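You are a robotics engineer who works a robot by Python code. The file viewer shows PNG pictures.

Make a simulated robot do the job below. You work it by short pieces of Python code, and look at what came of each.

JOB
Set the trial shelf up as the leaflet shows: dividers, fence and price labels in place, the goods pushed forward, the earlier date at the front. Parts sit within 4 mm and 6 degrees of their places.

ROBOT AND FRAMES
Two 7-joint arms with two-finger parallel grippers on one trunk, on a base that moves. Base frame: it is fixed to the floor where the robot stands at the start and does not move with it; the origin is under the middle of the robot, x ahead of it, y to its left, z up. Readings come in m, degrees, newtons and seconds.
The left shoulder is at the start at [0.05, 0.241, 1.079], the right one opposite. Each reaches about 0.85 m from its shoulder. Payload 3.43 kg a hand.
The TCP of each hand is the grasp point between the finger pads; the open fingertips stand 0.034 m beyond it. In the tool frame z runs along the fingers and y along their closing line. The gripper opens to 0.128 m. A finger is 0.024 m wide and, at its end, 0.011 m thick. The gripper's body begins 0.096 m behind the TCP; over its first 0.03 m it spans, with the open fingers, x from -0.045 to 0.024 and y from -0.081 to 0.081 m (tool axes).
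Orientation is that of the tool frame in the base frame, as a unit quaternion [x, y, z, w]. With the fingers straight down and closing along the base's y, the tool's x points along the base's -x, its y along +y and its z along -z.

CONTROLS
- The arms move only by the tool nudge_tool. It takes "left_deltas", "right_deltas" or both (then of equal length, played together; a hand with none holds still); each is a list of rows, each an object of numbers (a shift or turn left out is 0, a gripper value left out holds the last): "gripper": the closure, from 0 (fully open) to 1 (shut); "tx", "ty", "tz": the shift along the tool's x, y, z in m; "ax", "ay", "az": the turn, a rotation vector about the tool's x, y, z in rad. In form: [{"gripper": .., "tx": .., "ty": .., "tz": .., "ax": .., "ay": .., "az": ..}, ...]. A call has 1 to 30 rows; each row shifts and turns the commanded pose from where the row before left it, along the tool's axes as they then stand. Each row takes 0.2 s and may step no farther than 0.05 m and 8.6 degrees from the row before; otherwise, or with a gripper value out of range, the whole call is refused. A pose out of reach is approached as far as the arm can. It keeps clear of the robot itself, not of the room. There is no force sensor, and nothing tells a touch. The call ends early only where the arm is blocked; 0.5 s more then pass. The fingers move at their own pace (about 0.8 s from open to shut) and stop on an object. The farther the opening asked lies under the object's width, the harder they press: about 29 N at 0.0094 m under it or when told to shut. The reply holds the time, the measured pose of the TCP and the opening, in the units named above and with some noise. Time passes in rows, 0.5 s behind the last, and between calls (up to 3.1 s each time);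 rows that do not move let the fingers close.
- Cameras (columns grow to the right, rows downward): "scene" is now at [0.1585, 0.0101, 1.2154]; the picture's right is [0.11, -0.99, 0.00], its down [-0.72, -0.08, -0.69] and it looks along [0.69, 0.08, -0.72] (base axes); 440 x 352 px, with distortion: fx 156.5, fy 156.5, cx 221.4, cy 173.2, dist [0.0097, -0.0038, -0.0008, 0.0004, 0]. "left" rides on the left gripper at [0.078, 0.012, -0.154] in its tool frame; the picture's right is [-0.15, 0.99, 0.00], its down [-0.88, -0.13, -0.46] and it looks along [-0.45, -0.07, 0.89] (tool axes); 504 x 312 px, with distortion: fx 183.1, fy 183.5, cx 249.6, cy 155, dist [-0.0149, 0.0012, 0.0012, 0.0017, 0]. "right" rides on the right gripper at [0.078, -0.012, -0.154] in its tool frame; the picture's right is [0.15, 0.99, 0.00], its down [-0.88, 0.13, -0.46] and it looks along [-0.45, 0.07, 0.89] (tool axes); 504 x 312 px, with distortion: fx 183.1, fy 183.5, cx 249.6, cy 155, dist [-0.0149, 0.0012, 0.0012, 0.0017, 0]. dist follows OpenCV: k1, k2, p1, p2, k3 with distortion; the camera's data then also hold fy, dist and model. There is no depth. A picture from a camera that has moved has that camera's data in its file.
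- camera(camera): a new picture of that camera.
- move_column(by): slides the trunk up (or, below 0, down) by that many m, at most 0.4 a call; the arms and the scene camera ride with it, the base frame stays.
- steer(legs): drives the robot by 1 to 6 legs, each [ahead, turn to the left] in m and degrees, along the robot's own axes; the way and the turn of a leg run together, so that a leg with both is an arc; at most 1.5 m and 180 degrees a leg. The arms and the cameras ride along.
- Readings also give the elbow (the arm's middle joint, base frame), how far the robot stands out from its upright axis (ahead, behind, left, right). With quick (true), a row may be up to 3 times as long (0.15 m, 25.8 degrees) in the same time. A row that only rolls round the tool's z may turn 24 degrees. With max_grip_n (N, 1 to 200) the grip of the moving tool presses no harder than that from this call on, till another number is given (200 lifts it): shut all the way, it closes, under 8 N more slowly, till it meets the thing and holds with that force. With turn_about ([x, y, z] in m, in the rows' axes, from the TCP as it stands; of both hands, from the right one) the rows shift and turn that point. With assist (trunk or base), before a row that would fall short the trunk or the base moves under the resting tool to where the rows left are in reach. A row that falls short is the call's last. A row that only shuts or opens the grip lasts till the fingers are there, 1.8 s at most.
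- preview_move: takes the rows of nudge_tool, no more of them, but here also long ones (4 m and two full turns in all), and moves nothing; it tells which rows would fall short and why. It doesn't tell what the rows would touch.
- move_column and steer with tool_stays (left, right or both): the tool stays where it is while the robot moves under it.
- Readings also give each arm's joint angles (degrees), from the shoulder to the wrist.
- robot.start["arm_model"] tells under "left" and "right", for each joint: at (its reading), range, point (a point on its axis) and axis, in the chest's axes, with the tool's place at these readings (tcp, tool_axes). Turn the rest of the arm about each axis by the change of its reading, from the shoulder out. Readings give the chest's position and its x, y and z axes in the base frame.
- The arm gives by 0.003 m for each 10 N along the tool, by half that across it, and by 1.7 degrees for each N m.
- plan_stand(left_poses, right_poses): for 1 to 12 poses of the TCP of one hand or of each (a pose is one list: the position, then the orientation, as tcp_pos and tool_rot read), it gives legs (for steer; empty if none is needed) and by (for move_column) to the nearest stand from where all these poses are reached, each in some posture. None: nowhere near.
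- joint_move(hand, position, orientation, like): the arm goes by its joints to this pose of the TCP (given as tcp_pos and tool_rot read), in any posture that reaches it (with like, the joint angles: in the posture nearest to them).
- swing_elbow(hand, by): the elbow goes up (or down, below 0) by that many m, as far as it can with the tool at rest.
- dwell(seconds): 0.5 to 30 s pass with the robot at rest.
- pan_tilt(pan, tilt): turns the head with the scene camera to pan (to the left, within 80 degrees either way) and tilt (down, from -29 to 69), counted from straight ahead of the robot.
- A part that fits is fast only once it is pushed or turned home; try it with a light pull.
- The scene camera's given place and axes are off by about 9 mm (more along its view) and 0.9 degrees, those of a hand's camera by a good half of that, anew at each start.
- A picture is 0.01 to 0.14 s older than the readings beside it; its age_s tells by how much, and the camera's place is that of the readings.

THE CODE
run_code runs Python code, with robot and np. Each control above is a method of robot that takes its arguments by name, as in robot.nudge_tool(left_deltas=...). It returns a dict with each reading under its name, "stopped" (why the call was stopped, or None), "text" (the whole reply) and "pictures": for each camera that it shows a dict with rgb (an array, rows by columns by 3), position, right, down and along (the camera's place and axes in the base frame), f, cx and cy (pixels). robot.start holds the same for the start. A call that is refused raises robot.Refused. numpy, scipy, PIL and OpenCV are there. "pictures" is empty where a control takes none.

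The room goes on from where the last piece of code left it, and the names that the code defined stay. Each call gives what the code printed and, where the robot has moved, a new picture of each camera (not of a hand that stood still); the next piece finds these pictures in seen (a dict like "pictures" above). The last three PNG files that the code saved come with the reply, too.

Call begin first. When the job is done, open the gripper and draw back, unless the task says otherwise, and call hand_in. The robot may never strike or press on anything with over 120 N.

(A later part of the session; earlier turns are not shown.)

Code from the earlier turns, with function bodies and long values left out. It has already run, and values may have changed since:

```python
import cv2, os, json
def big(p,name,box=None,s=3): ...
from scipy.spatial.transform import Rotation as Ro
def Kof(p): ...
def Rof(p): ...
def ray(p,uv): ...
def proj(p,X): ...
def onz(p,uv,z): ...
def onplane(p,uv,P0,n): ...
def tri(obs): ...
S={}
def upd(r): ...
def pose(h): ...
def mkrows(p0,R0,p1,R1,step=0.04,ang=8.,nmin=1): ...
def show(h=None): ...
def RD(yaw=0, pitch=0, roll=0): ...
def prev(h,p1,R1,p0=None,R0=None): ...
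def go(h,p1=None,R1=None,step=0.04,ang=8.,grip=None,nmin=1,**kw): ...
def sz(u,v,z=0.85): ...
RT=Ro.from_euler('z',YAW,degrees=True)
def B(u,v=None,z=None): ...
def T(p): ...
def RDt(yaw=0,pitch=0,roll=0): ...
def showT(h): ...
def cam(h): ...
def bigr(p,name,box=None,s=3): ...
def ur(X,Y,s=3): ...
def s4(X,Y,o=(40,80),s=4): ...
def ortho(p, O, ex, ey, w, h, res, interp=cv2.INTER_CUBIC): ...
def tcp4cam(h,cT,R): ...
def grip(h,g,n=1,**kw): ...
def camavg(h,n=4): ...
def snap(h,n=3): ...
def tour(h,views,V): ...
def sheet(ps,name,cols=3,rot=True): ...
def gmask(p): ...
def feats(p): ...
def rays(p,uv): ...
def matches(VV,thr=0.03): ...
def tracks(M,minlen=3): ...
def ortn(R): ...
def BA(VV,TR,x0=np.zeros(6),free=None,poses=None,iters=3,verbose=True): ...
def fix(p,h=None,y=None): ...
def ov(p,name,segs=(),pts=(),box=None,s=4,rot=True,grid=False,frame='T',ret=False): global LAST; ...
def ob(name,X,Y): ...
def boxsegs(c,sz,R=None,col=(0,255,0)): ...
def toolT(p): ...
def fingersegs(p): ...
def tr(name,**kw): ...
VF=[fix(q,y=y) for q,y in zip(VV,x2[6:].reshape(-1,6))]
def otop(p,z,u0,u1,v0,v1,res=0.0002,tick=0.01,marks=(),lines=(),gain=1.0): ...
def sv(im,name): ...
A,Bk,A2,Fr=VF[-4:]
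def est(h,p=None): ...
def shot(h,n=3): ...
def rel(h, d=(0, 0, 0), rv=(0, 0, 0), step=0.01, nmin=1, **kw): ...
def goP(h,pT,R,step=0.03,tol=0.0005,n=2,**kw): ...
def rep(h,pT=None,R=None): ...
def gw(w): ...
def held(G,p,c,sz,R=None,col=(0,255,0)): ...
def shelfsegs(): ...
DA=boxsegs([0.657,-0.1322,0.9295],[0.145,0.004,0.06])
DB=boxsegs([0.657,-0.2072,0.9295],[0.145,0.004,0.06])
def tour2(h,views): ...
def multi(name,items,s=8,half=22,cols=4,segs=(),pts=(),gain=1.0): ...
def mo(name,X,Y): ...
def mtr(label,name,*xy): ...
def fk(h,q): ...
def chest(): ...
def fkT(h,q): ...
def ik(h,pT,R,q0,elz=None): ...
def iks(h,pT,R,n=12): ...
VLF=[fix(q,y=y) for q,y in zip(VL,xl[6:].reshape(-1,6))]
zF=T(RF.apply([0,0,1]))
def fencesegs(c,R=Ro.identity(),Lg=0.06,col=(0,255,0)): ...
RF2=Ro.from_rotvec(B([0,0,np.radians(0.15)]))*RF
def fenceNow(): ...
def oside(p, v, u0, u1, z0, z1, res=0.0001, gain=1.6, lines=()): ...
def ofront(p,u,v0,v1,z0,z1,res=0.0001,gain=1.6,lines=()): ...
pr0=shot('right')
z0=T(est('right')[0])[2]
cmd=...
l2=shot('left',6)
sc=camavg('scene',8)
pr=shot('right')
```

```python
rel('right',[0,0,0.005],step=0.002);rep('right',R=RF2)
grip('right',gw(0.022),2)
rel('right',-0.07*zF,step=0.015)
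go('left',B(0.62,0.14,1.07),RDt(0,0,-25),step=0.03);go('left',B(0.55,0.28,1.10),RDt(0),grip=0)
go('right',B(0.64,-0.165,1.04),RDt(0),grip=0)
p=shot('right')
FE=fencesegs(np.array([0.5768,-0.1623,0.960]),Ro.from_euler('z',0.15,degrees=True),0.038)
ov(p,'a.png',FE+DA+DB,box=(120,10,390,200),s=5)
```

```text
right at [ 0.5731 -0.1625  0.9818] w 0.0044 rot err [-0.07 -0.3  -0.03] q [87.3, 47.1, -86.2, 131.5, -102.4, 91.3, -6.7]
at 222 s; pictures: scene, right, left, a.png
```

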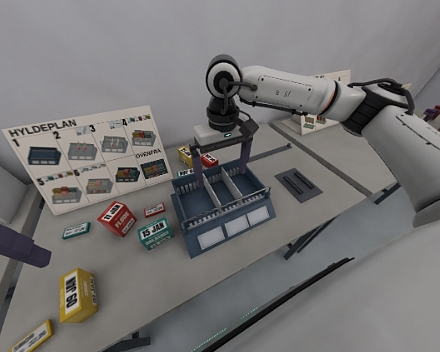

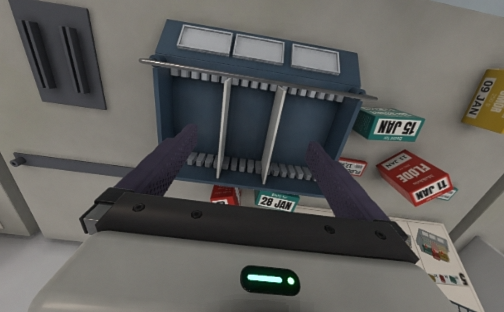

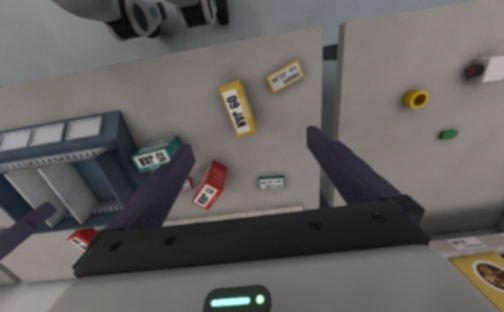

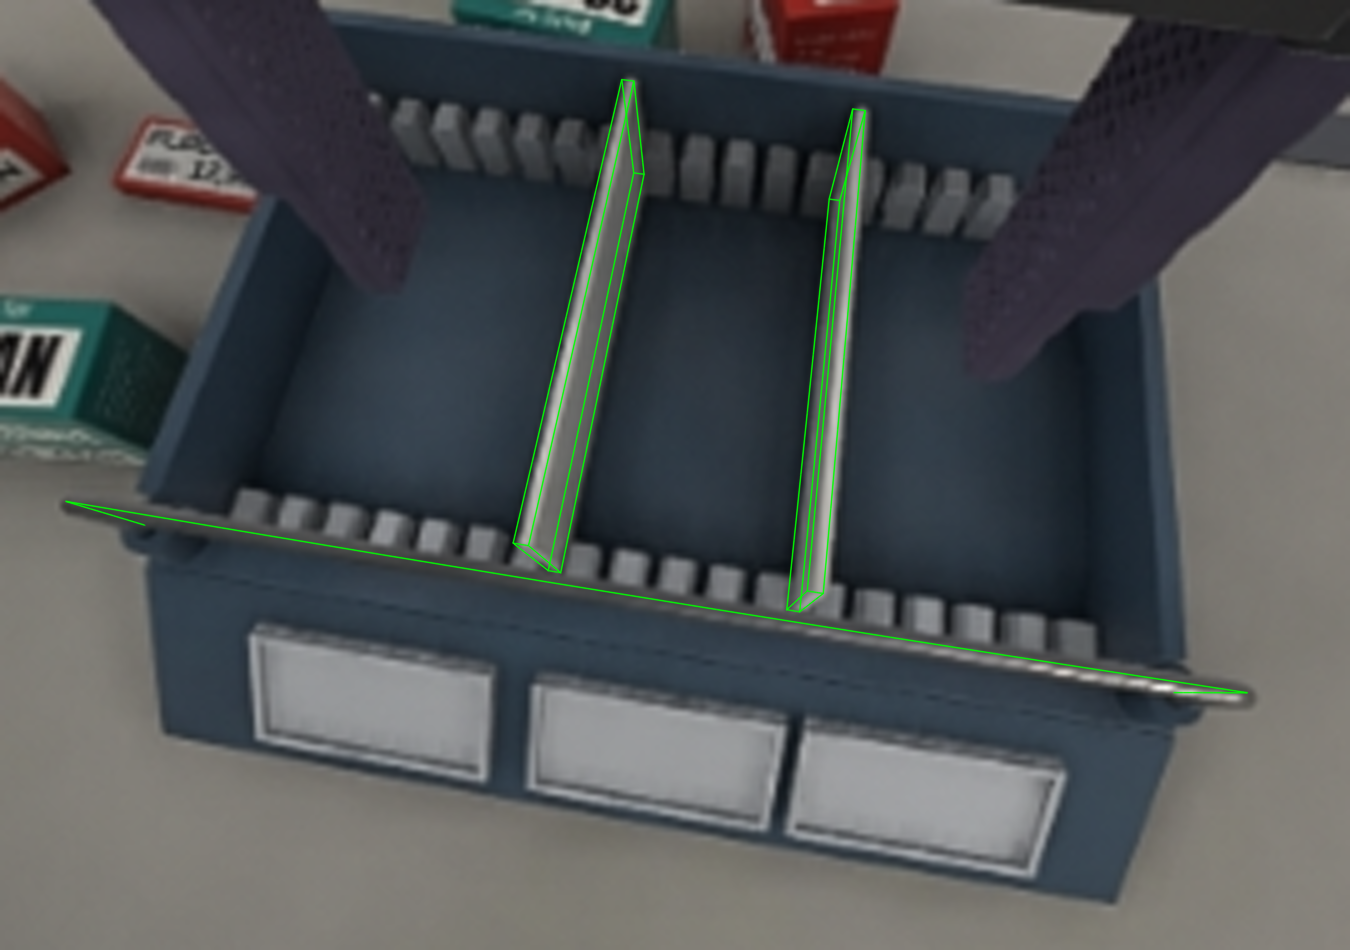

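```python
ov(A2,'a.png',box=(320,45,504,215),s=6)
ov(A,'b.png',box=(330,0,504,175),s=6)
ov(VF[1],'c.png',box=(190,135,325,215),s=9)
```

```text
at 222 s; pictures: a.png, b.png, c.png
```

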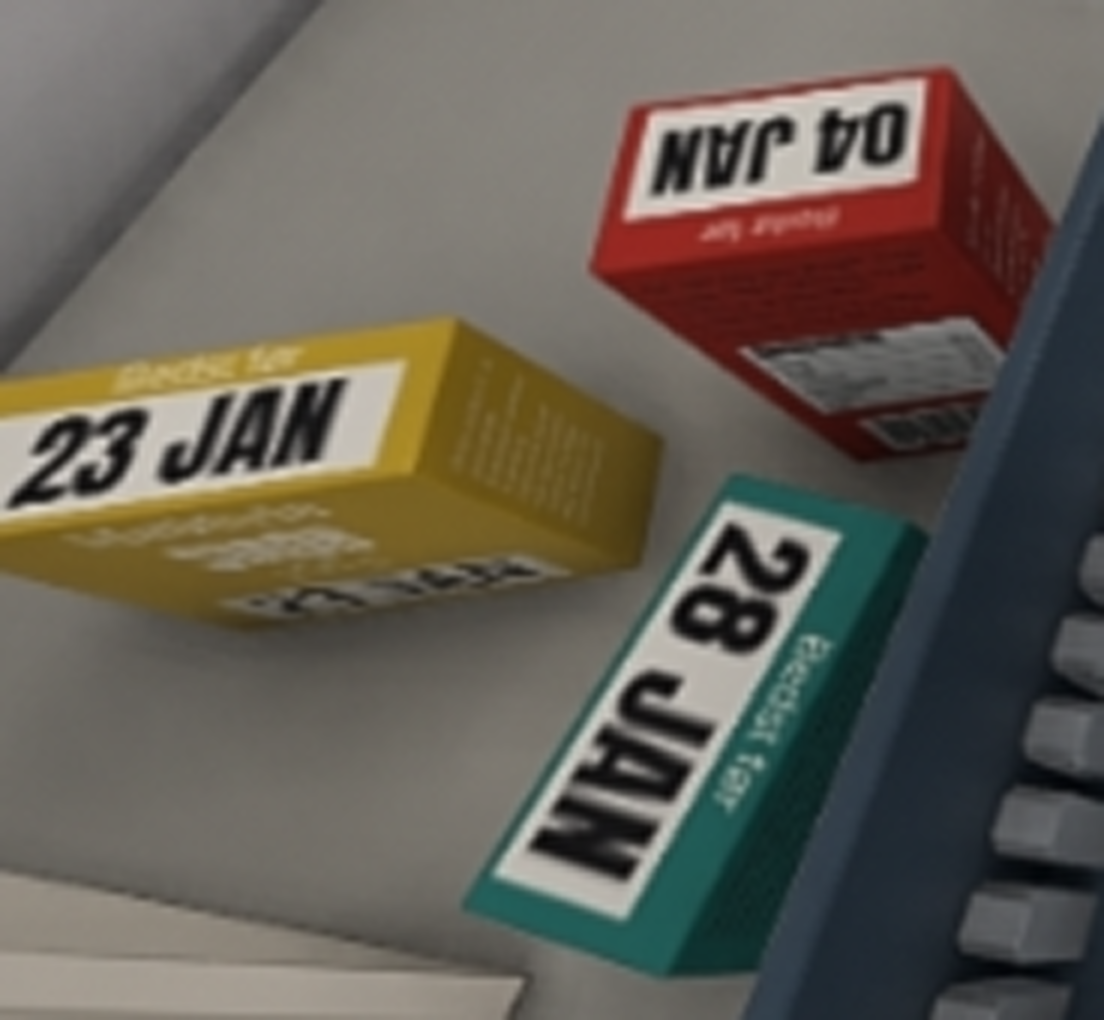

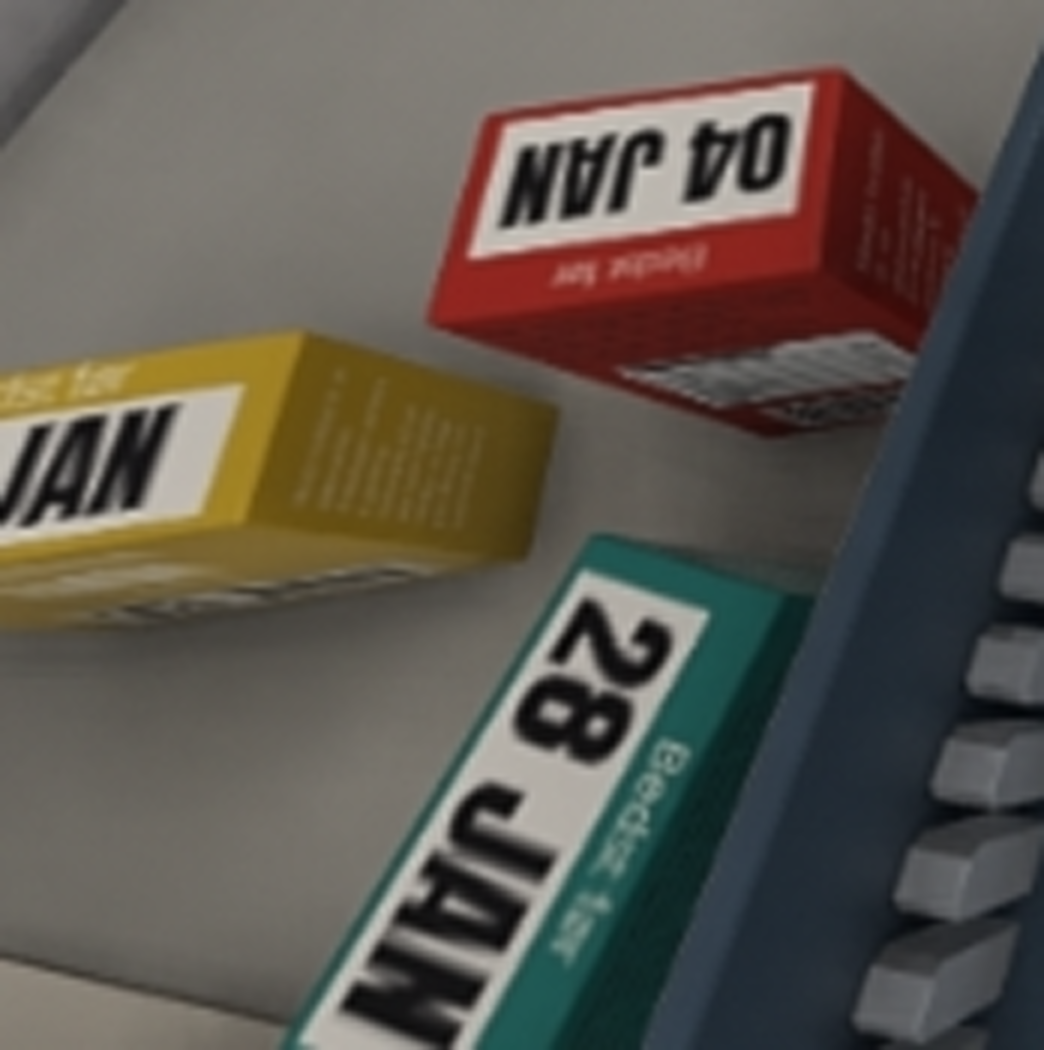

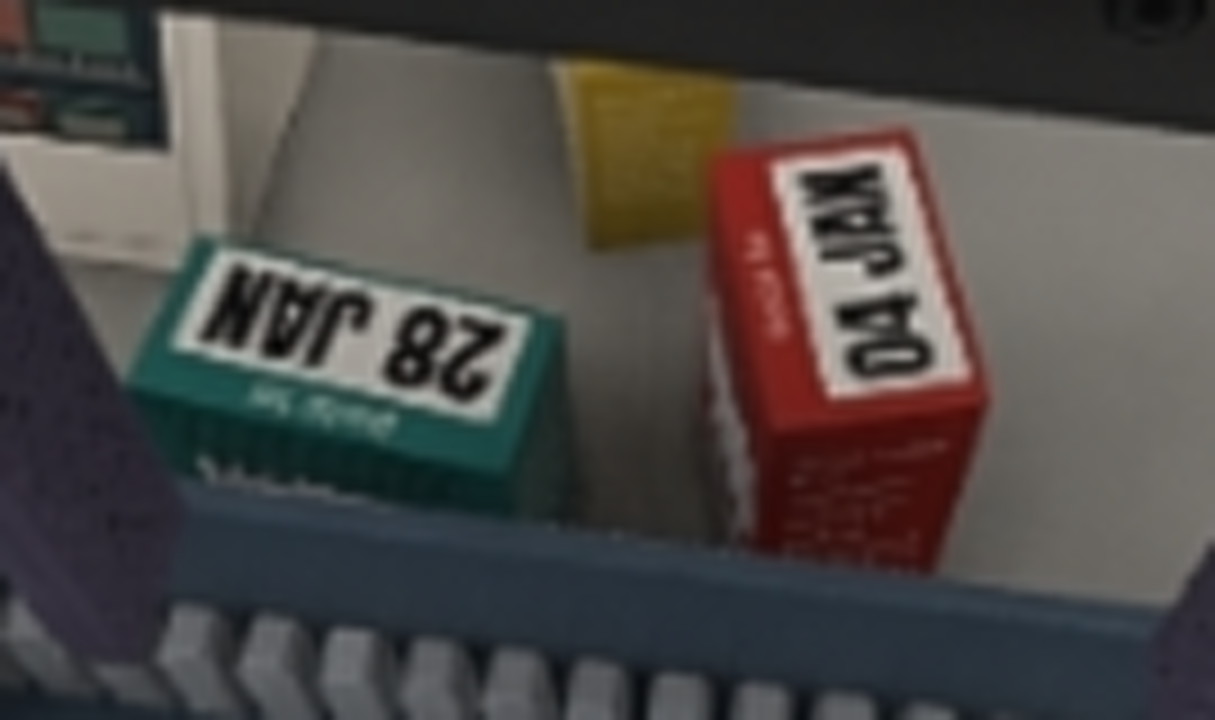

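```python
r1=tr('red back-far',a=(588,268),b=(426,321),c=(709,153))
r2=tr('red front-far',a=(633,103),b=(484,114),c=(910,127))
r3=tr('red front-near',a=(950,66),b=(841,67),c=(990,402))
r4=tr('red back-near',a=(941,225),b=(822,273),c=(757,431))
g1=tr('g front-right',a=(732,473),b=(592,534),c=(566,318))
g2=tr('g back-right',a=(876,505),b=(786,594),c=(508,473))
g3=tr('g front-left',a=(462,908),c=(197,237))
g4=tr('g back-left',a=(662,977),c=(127,385))
y1=tr('y near back top',a=(456,317),b=(304,329))
y2=tr('y near front top',a=(412,475),b=(245,526))
y3=tr('y near front bot',a=(640,567),b=(528,560),c=(589,250))
def rect(P):
    P=np.array(P);c=P.mean(0);a=(P[1]-P[0]+P[2]-P[3])/2;b=(P[3]-P[0]+P[2]-P[1])/2
    print('centre',c,'len',np.linalg.norm(a[:2]).round(4),np.linalg.norm(b[:2]).round(4),'ang',np.degrees(np.arctan2(a[1],a[0])).round(1),np.degrees(np.arctan2(b[1],b[0])).round(1))
rect([r2,r1,r4,r3]);rect([g1,g2,g4,g3])
ov(VF[4],'a.png',box=(325,60,480,215),s=7)
ov(VF[1],'b.png',box=(340,60,495,215),s=7)
```

```text
red back-far [ 0.8335 -0.1601  0.9491] [(-0.2, -0.0), (0.3, -0.1), (-0.1, -0.0)]
red front-far [ 0.8462 -0.1988  0.949 ] [(0.2, -0.1), (-0.2, 0.4), (0.1, -0.1)]
red front-near [ 0.7849 -0.2186  0.9483] [(-0.2, -0.1), (-0.2, 0.1), (0.1, 0.3)]
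red back-near [ 0.7687 -0.1777  0.9523] [(-0.0, 0.2), (0.9, -0.4), (-0.2, -0.4)]
g front-right [ 0.8112 -0.1331  0.919 ] [(-0.1, -0.2), (-0.4, 0.5), (0.2, 0.2)]
g back-right [ 0.7705 -0.1291  0.9261] [(-3.8, -0.7), (2.4, 0.7), (0.3, 0.9)]
g front-left [ 0.8188 -0.0522  0.9205] [(-0.2, 0.0), (0.0, 0.1)]
g back-left [ 0.7816 -0.0476  0.9185] [(-0.1, 0.0), (0.0, 0.1)]
y near back top [ 0.8902 -0.1592  0.9173] [(-0.1, -0.0), (0.1, 0.0)]
y near front top [ 0.877  -0.1235  0.9176] [(-0.2, -0.0), (0.2, 0.0)]
y near front bot [ 0.8784 -0.1241  0.851 ] [(0.3, -0.2), (0.2, 0.4), (0.1, -0.3)]
centre [ 0.8083 -0.1888  0.9497] len 0.0423 0.0658 ang 109.9 -163.5
centre [ 0.7955 -0.0905  0.921 ] len 0.0392 0.0818 ang 173.7 83.4
at 222 s; pictures: a.png, b.png
```

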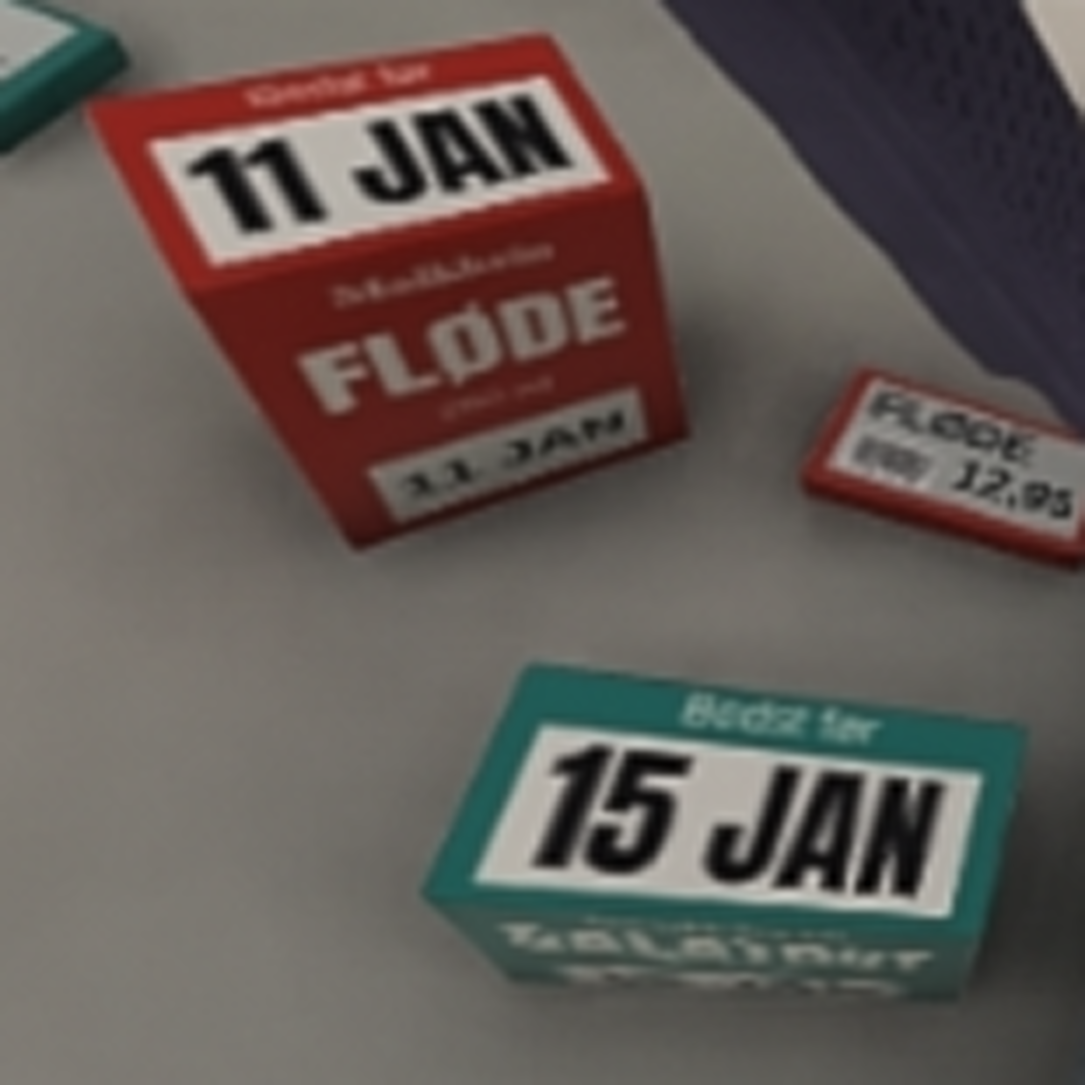

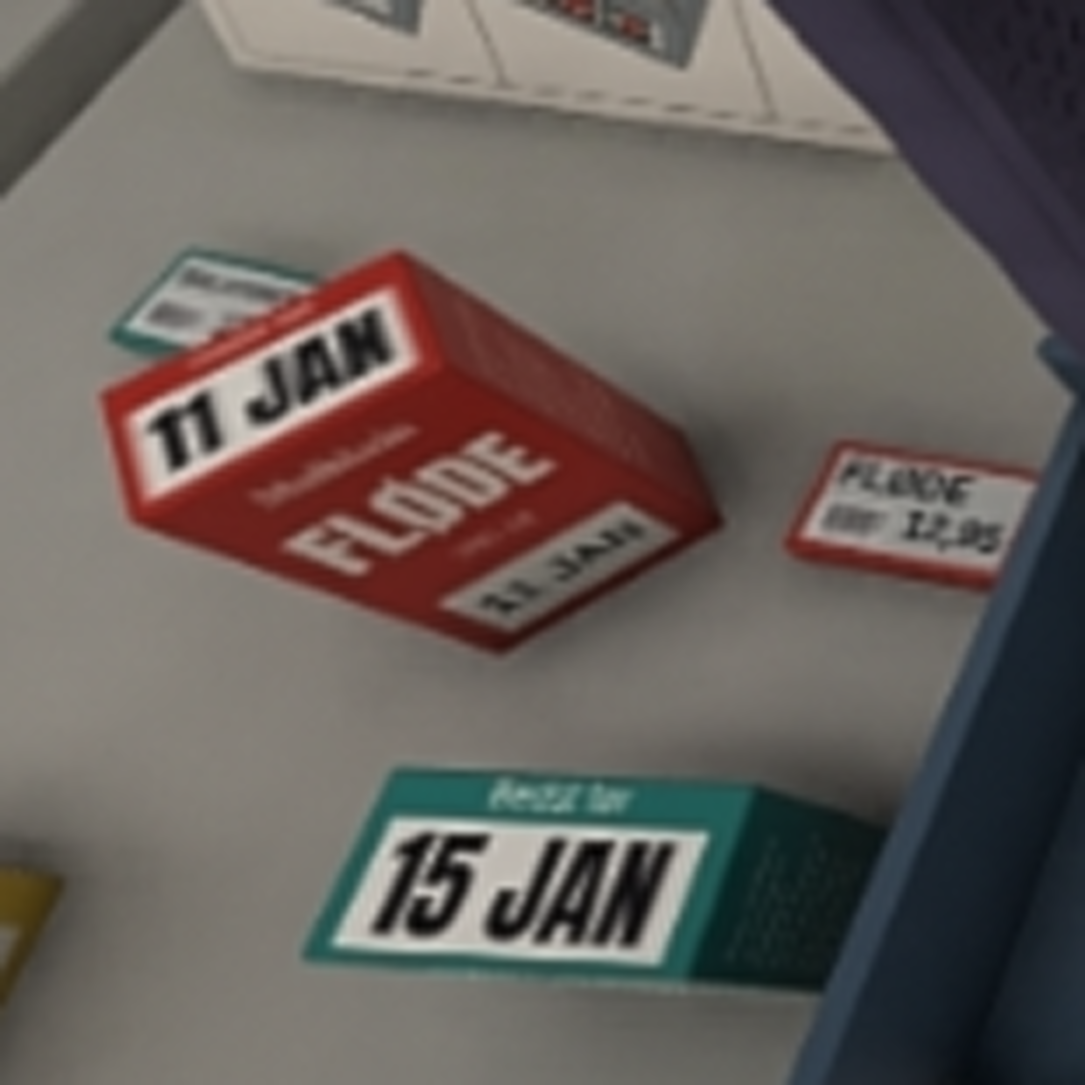

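```python
a1=tr('r11 FL',a=(195,294),b=(130,519));a2=tr('r11 BL',a=(86,103),b=(102,394));a3=tr('r11 BR',a=(550,31),b=(403,249));a4=tr('r11 FR',a=(645,190),b=(447,372))
tr('r11 FLb',a=(357,549),b=(502,654));tr('r11 FRb',a=(691,436),b=(726,522))
rect([a1,a2,a3,a4])
a1=tr('g15 FL',a=(422,893),b=(303,960));a2=tr('g15 BL',a=(529,661),b=(393,768));a3=tr('g15 BR',a=(1031,729),b=(760,784));a4=tr('g15 FR',a=(985,935),b=(689,981))
rect([a1,a2,a3,a4])
multi('a.png',[(q,[0.505,0.235,0.90]) for q in (VLF[4],VLF[0],VLF[6])]+[(q,[0.93,-0.125,0.90]) for q in (VF[8],VF[9],VF[-2-2+2])],s=5,half=50,cols=3)
```

```text
r11 FL [0.6715 0.17   0.9486] [(0.0, 0.7), (-0.2, -0.5)]
r11 BL [0.6998 0.2019 0.9467] [(-0.0, -0.1), (0.0, 0.1)]
r11 BR [0.7474 0.1571 0.9469] [(-0.0, -0.3), (0.1, 0.2)]
r11 FR [0.7179 0.1269 0.9464] [(-0.0, -0.5), (0.2, 0.4)]
r11 FLb [0.6723 0.1717 0.8499] [(0.0, -0.1), (0.0, 0.1)]
r11 FRb [0.7195 0.127  0.8509] [(-0.0, 0.1), (-0.0, -0.1)]
centre [0.7092 0.164  0.9472] len 0.0424 0.0644 ang 47.0 -43.1
g15 FL [0.5953 0.1056 0.9204] [(0.0, -0.4), (-0.0, 0.3)]
g15 BL [0.6339 0.1094 0.9216] [(0.0, -0.2), (0.0, 0.2)]
g15 BR [0.6426 0.0282 0.921 ] [(-0.0, 0.2), (-0.0, -0.2)]
g15 FR [0.6038 0.0239 0.9212] [(0.0, -0.1), (-0.0, 0.1)]
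centre [0.6189 0.0668 0.921 ] len 0.039 0.0819 ang 6.0 -83.9
at 222 s; pictures: a.png
```

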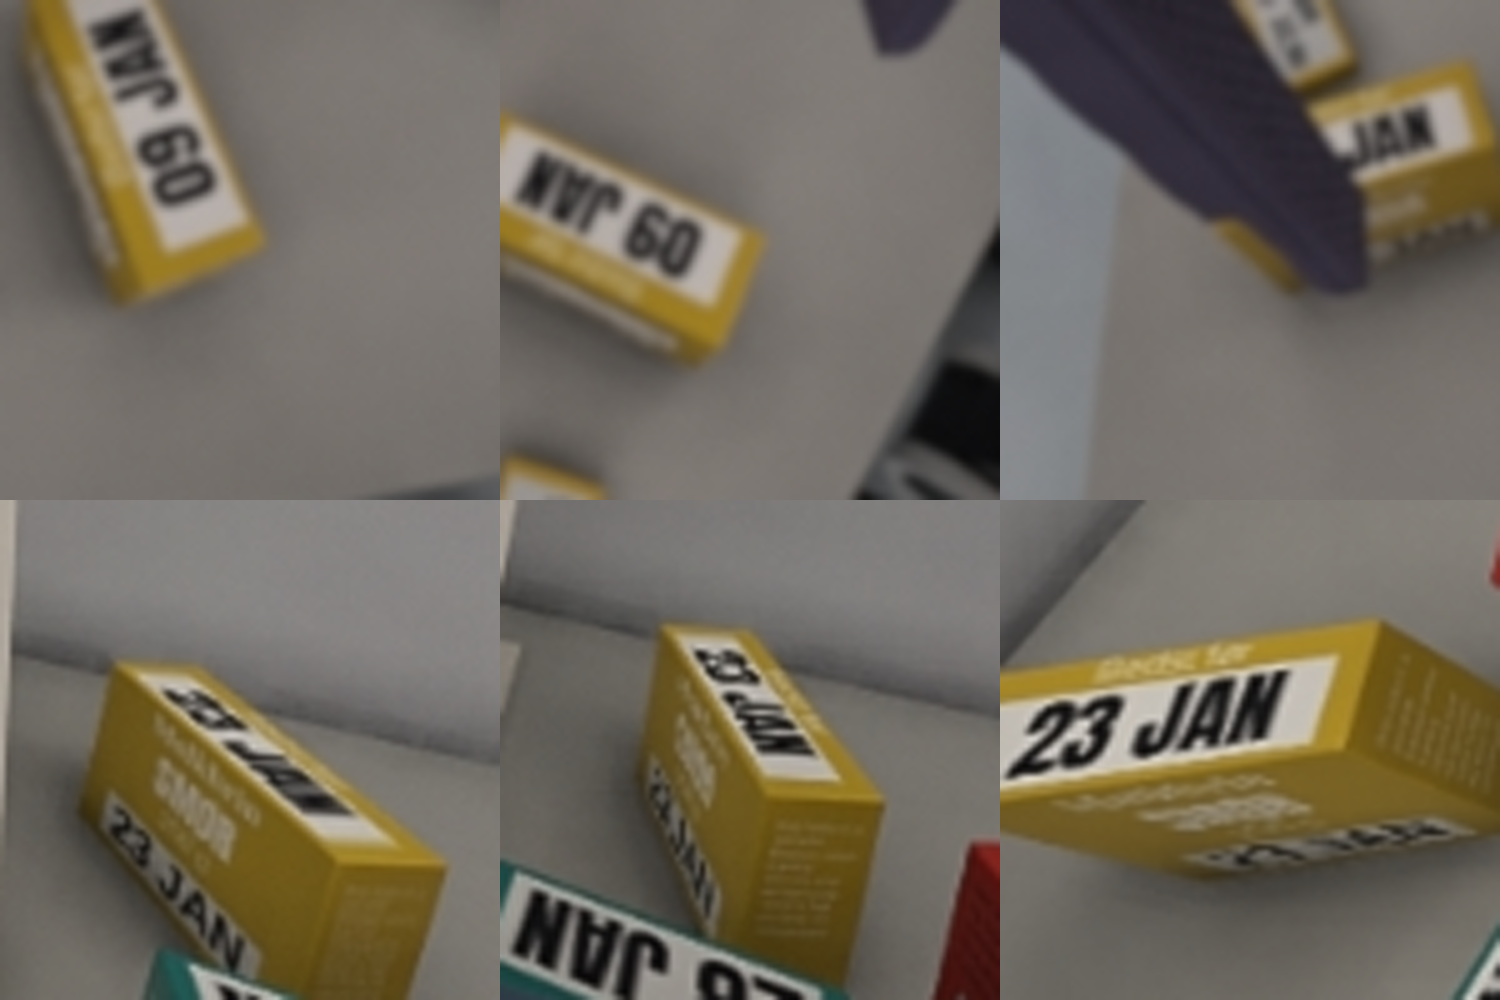

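```python
b1=mtr('y23 FL','a.png',(117,661),(662,624));b2=mtr('y23 BL','a.png',(199,665),(745,630));b3=mtr('y23 BR','a.png',(447,867),(885,803),(1381,619));b4=mtr('y23 FR','a.png',(333,862),(765,794),(1344,751))
rect([b1,b2,b3,b4])
sv(np.hstack([otop(q,0.9175,0.46,0.61,0.21,0.31,gain=1.3) for q in (VLF[4],VLF[0],VLF[1])]),'a.png')
sv(np.vstack([otop(q,0.949,0.62,0.66,-0.32,0.0,gain=2) for q in (Fr,Bk,VF[0],VF[1])]),'b.png')
```

```text
y23 FL [ 0.9684 -0.0941  0.9185] [(0.0, -0.1), (-0.0, 0.1)]
y23 BL [ 0.9768 -0.1262  0.9201] [(0.0, -0.2), (-0.0, 0.2)]
y23 BR [ 0.8926 -0.16    0.9153] [(-0.1, 0.0), (-0.0, -0.1), (0.2, -0.0)]
y23 FR [ 0.8805 -0.1239  0.9155] [(-0.3, -0.0), (0.1, -0.6), (0.9, 0.0)]
centre [ 0.9295 -0.126   0.9174] len 0.0356 0.0917 ang -73.3 -159.7
at 222 s; pictures: a.png, b.png
```

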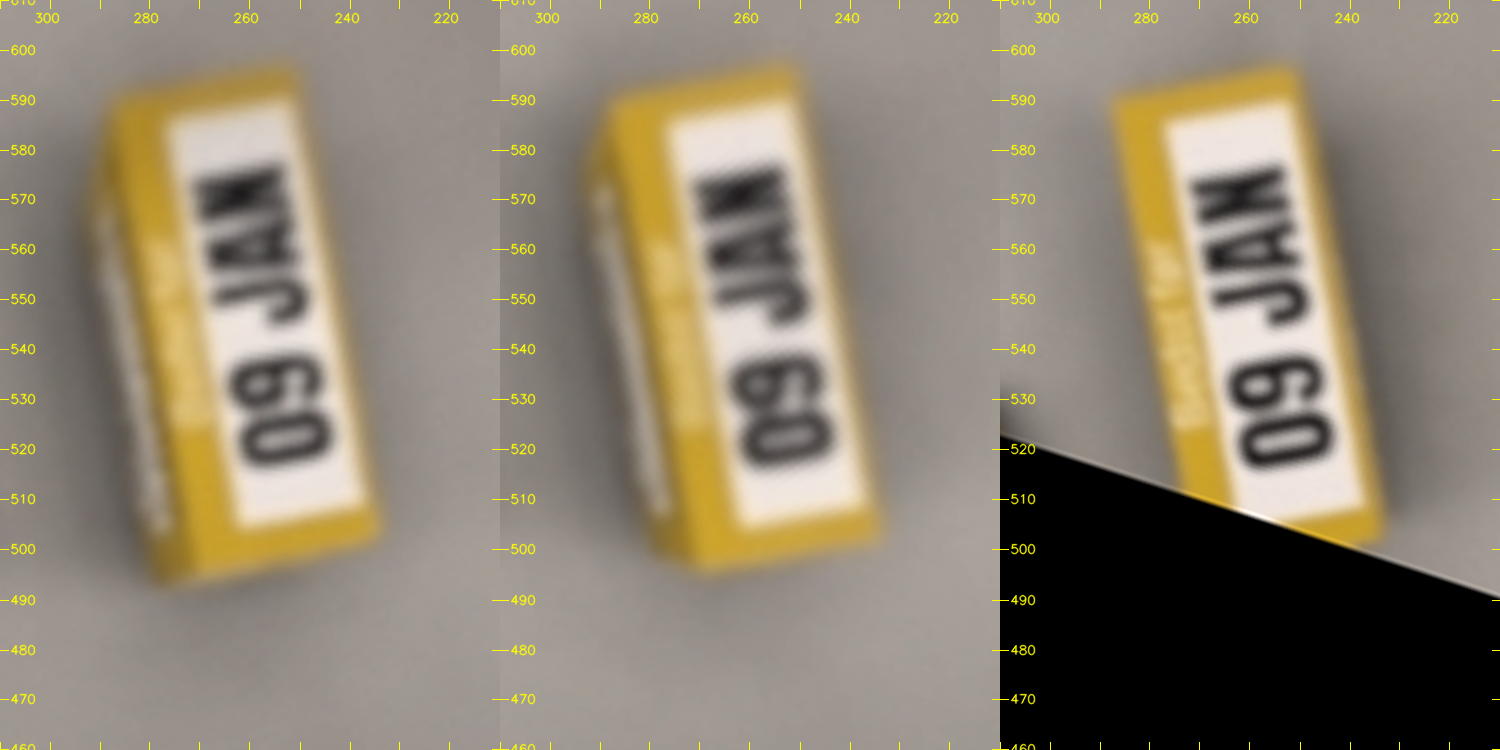

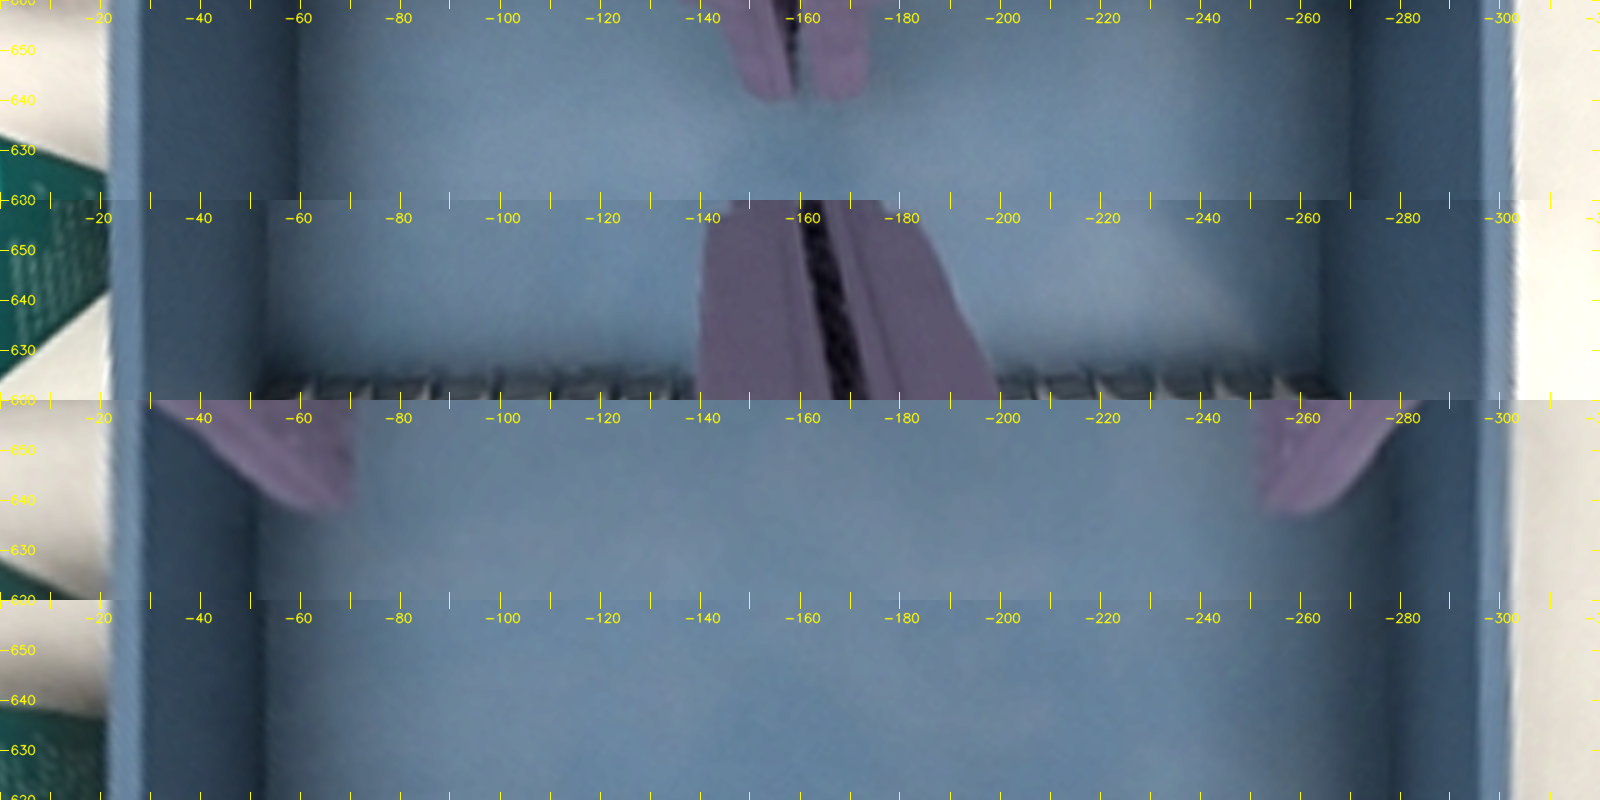

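```python
tp,Rt=pr['tcp'];tpT=T(tp);Mx=(RT.inv()*Rt).as_matrix()
im=ortho(l2,tpT+Mx[:,1]*0.06-Mx[:,2]*0.12,-Mx[:,1],Mx[:,2],0.12,0.17,0.0002)
im=np.clip(im*1.8,0,255).astype('u1')
for k in range(0,18):
    cv2.line(im,(0,k*50),(10,k*50),(255,255,0),1);cv2.putText(im,'%d'%(k*10-120),(12,k*50+4),0,0.4,(255,255,0),1)
for k in range(0,13): im[::5,min(k*50,599)]=(255,255,0)
sv(im,'a.png')
```

```text
at 222 s; pictures: a.png
```

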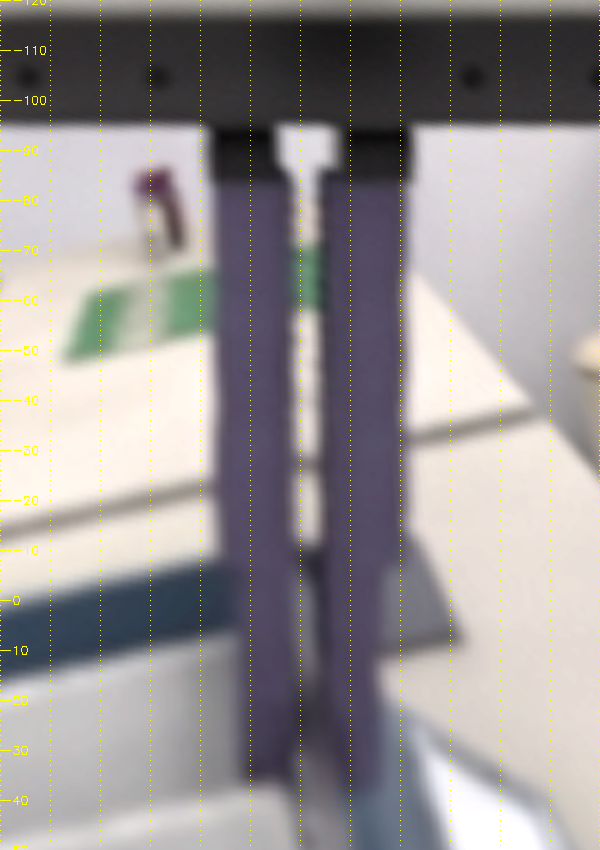

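```python
DIM={'y':np.array([0.038,0.096,0.0675]),'r':np.array([0.042,0.065,0.0975]),'g':np.array([0.039,0.0815,0.071])}
LANE={'y':-0.0792,'r':-0.1697,'g':-0.2527}
ZT=0.850;ZD=0.8993
def Rz(a): return Ro.from_euler('z',a,degrees=True)
def bsegs(k,u,v,a,z0=ZT,col=(0,255,0)): return boxsegs([u,v,z0+DIM[k][2]/2],DIM[k],Rz(a),col)
BOX={'g15':('g',0.6189,0.0668,6.0),'r04':('r',0.8090,-0.1892,108.3),'y09':('y',0.546,0.2605,99.9),'g28':('g',0.7965,-0.0905,174.0),'r11':('r',0.7092,0.164-0.0013,47.0),'y23':('y',0.9295,-0.126,-70.)}
def hover(h,name,yaw,pitch=0,depth=0.02,gap=0.02,up=0.035):
    k,u,v,a=BOX[name];R=RDt(yaw,pitch);zt=T(R.apply([0,0,1]))
    tip=np.array([u,v,ZT+DIM[k][2]-depth]);tp=tip-0.034*zt
    t=prev(h,B(tp[0],tp[1],max(1.05,tp[2]+0.08)),R);print(t)
    if 'every' not in t: return None,None
    go(h,B(tp[0],tp[1],max(1.05,tp[2]+0.08)),R,grip=gw(DIM[k][0]+gap))
    goP(h,tp+[0,0,up],R,step=0.02)
    p=shot(h);ov(p,'a.png',bsegs(k,u,v,a)+fingersegs(p),box=(160,30,345,215),s=5)
    return tp,R
r=upd(robot.pan_tilt(pan=-10,tilt=44))
tpG,RG=hover('right','g15',-84)
```

```text
every row is in reach
off by [ 0.0003  0.0011 -0.0032] 0.4256689959277852
off by [0.0014 0.002  0.0023] 0.5275625501589476
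right at [0.6189 0.0671 0.9723] w 0.0587 err mm [0.  0.3 2.3] rot err [-0.28  0.21  0.15] q [88.5, 0.3, -88.4, 82.5, -91.5, 91.6, -14.3]
at 228 s; pictures: scene, right, a.png
```

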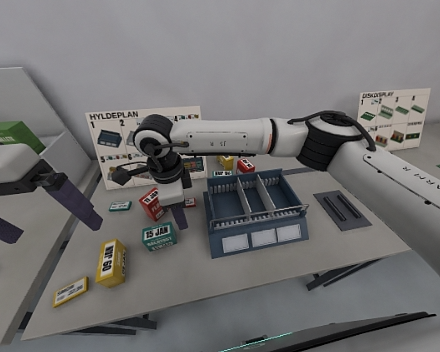

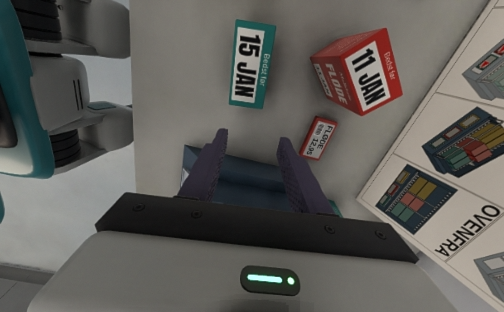

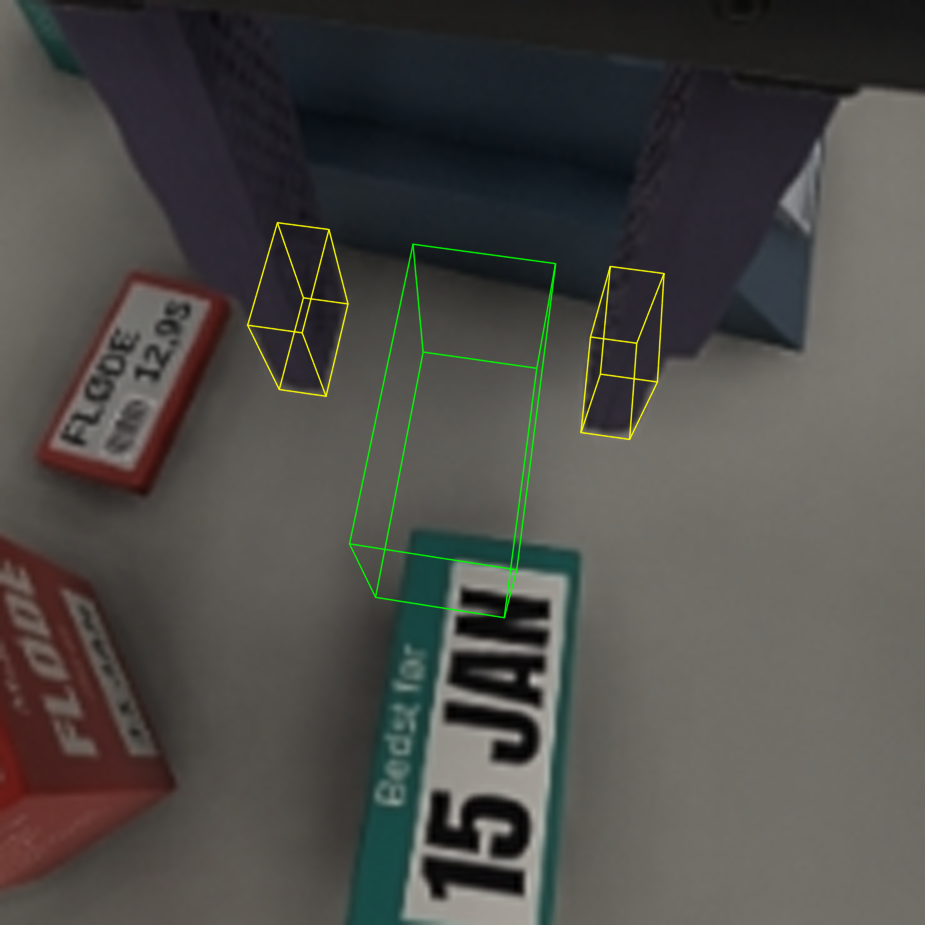

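```python
p=shot('right');pl=shot('left')
allb=sum([bsegs(*BOX[n]) for n in BOX],[])
ov(p,'a.png',allb+FE+DA+DB,s=3)
ov(pl,'b.png',allb+FE+DA+DB,s=3)
sv(otop(p,0.921,0.56,0.66,0.06,0.22,gain=1.3),'c.png')
showT('right');showT('left');print(S['robot x, y, heading'])
```

```text
right T [0.6191 0.0669 0.9724] x [-0.108  0.994 -0.005] z [-0.003 -0.006 -1.   ] w 0.0587 q [88.5, 0.3, -88.4, 82.5, -91.5, 91.6, -14.3] el [ 0.559 -0.226  1.2  ] chestz 1.2093
left T [0.5494 0.2786 1.0993] x [-1.     0.002 -0.006] z [ 0.006  0.003 -1.   ] w 0.128 q [113.2, 67.0, -90.2, 123.0, -70.8, 102.5, -121.6] el [0.379 0.516 1.262] chestz 1.2093
[0.1951, 0.0418, 10.9]
at 228 s; pictures: a.png, b.png, c.png
```

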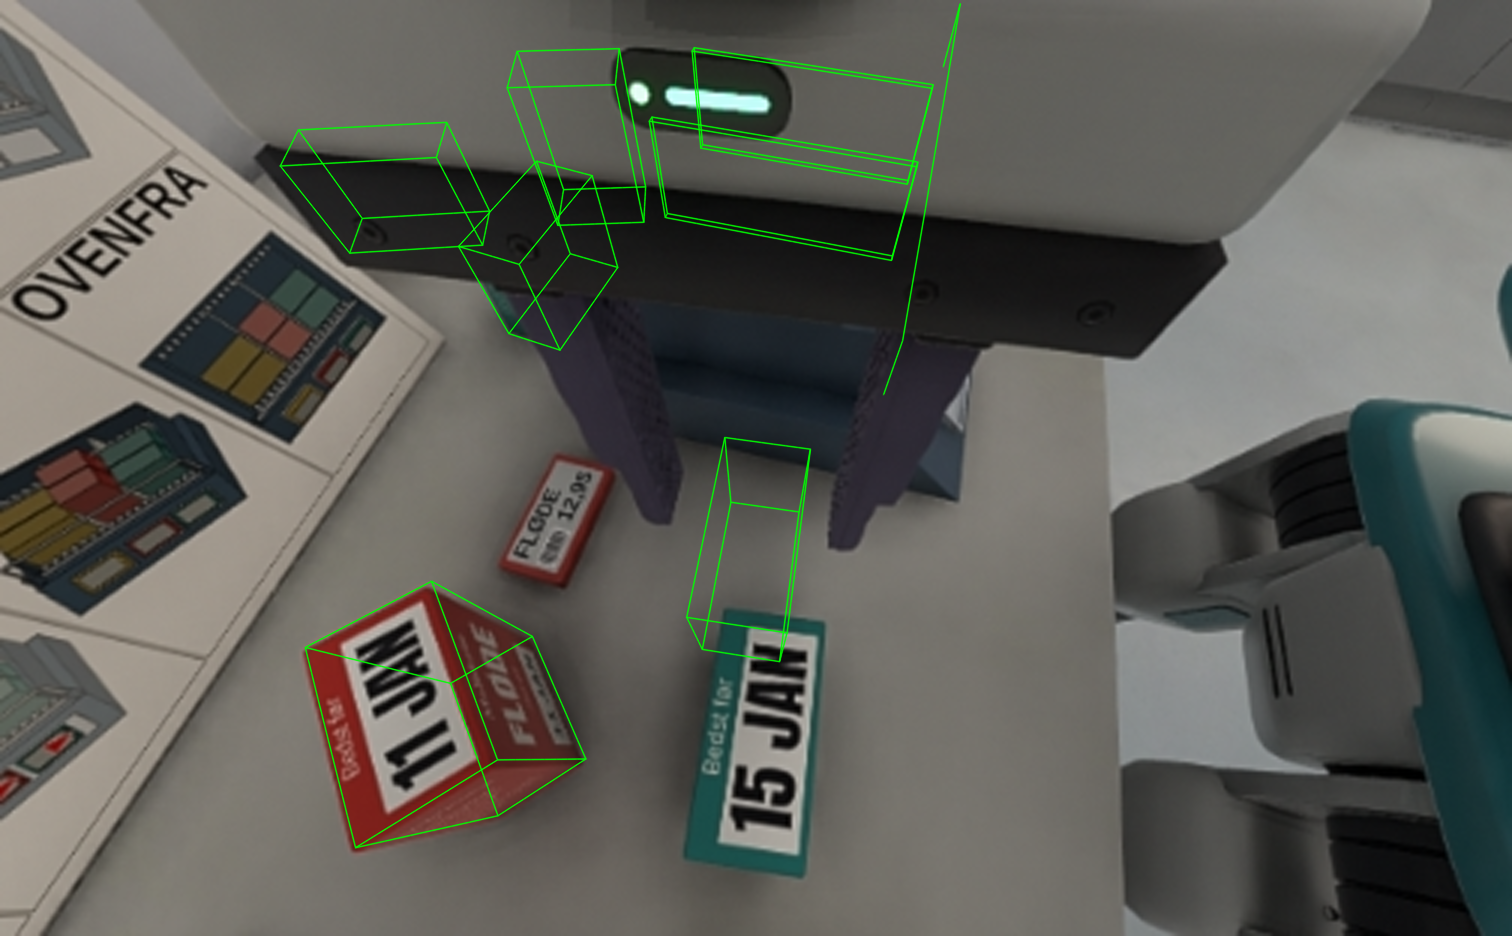

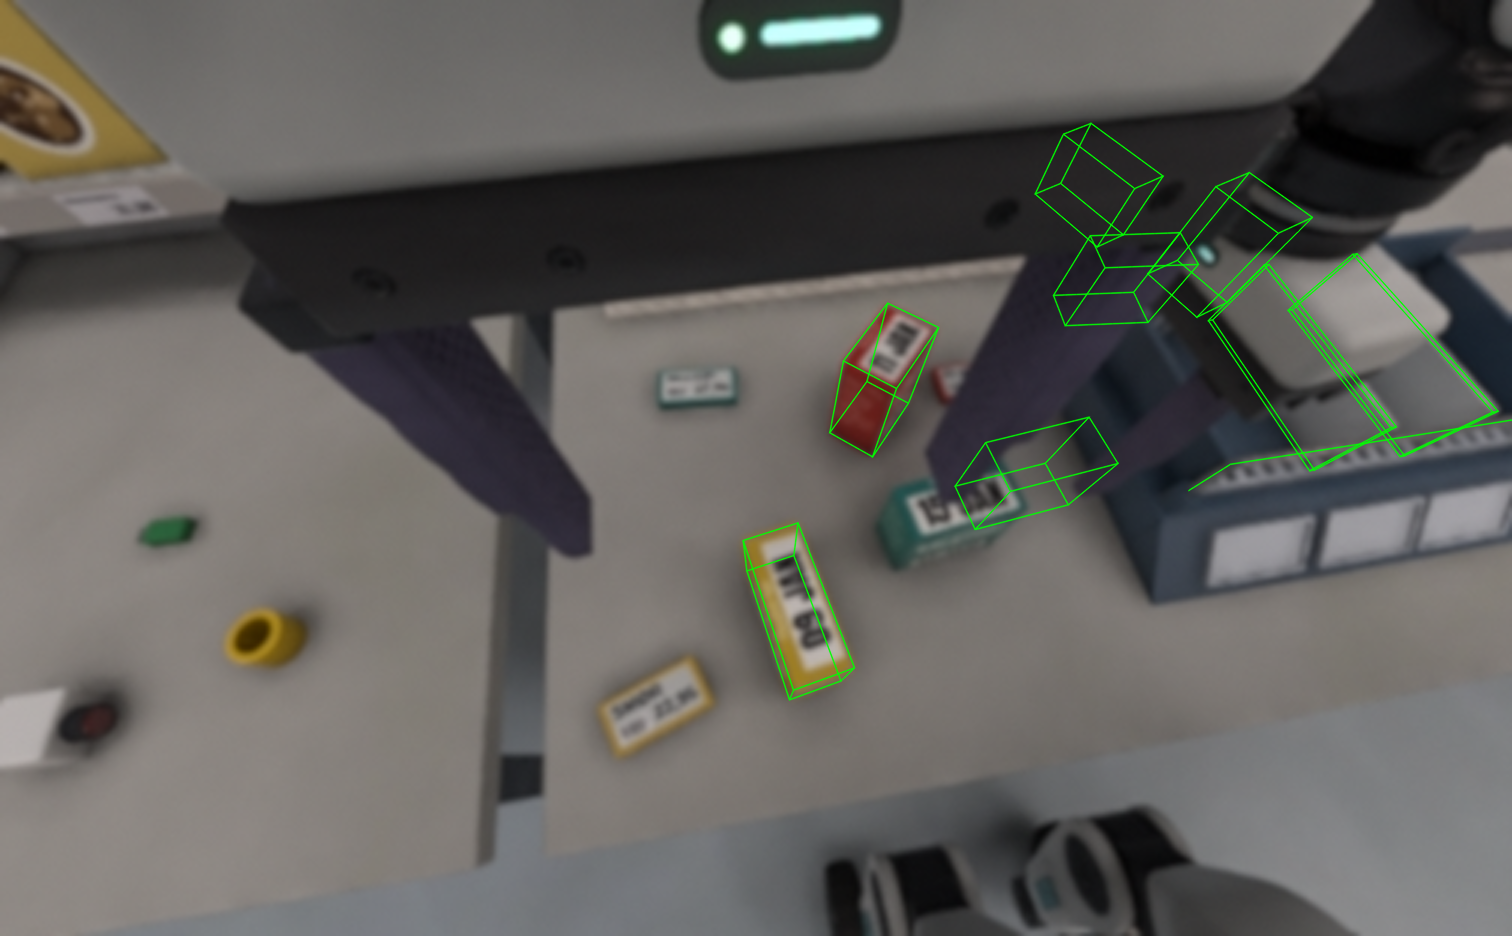

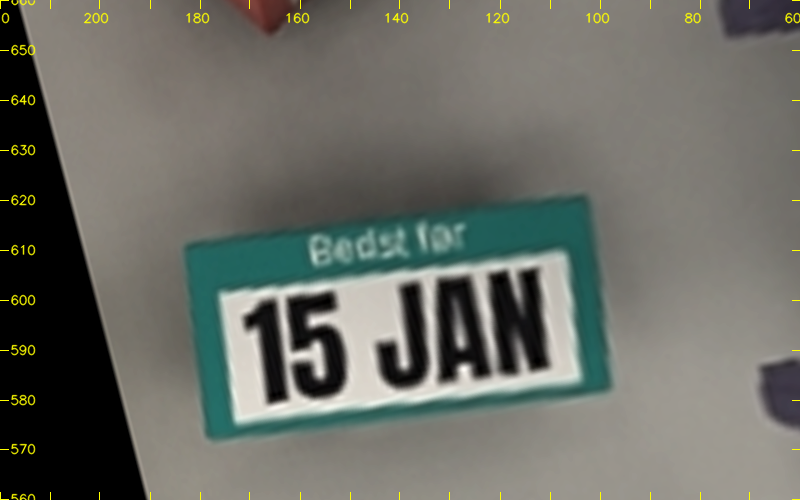

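```python
BOX['g15']=('g',0.5966,0.1404,7.0)
print(prev('left',B(0.56,0.43,1.10),RDt(10)))
go('left',B(0.56,0.43,1.10),RDt(10))
rel('right',[0,0,0.04],step=0.02)
tpG,RG=hover('right','g15',-83)
```

```text
every row is in reach
every row is in reach
off by [-0.0016 -0.0019  0.0019] 0.44864175292318337
right at [0.5976 0.1398 0.9689] w 0.0587 err mm [ 1.  -0.6 -1.1] rot err [-0.38 -0.08 -0.43] q [89.2, -13.3, -89.7, 70.9, -91.0, 90.6, -12.8]
at 234 s; pictures: scene, right, left, a.png
```

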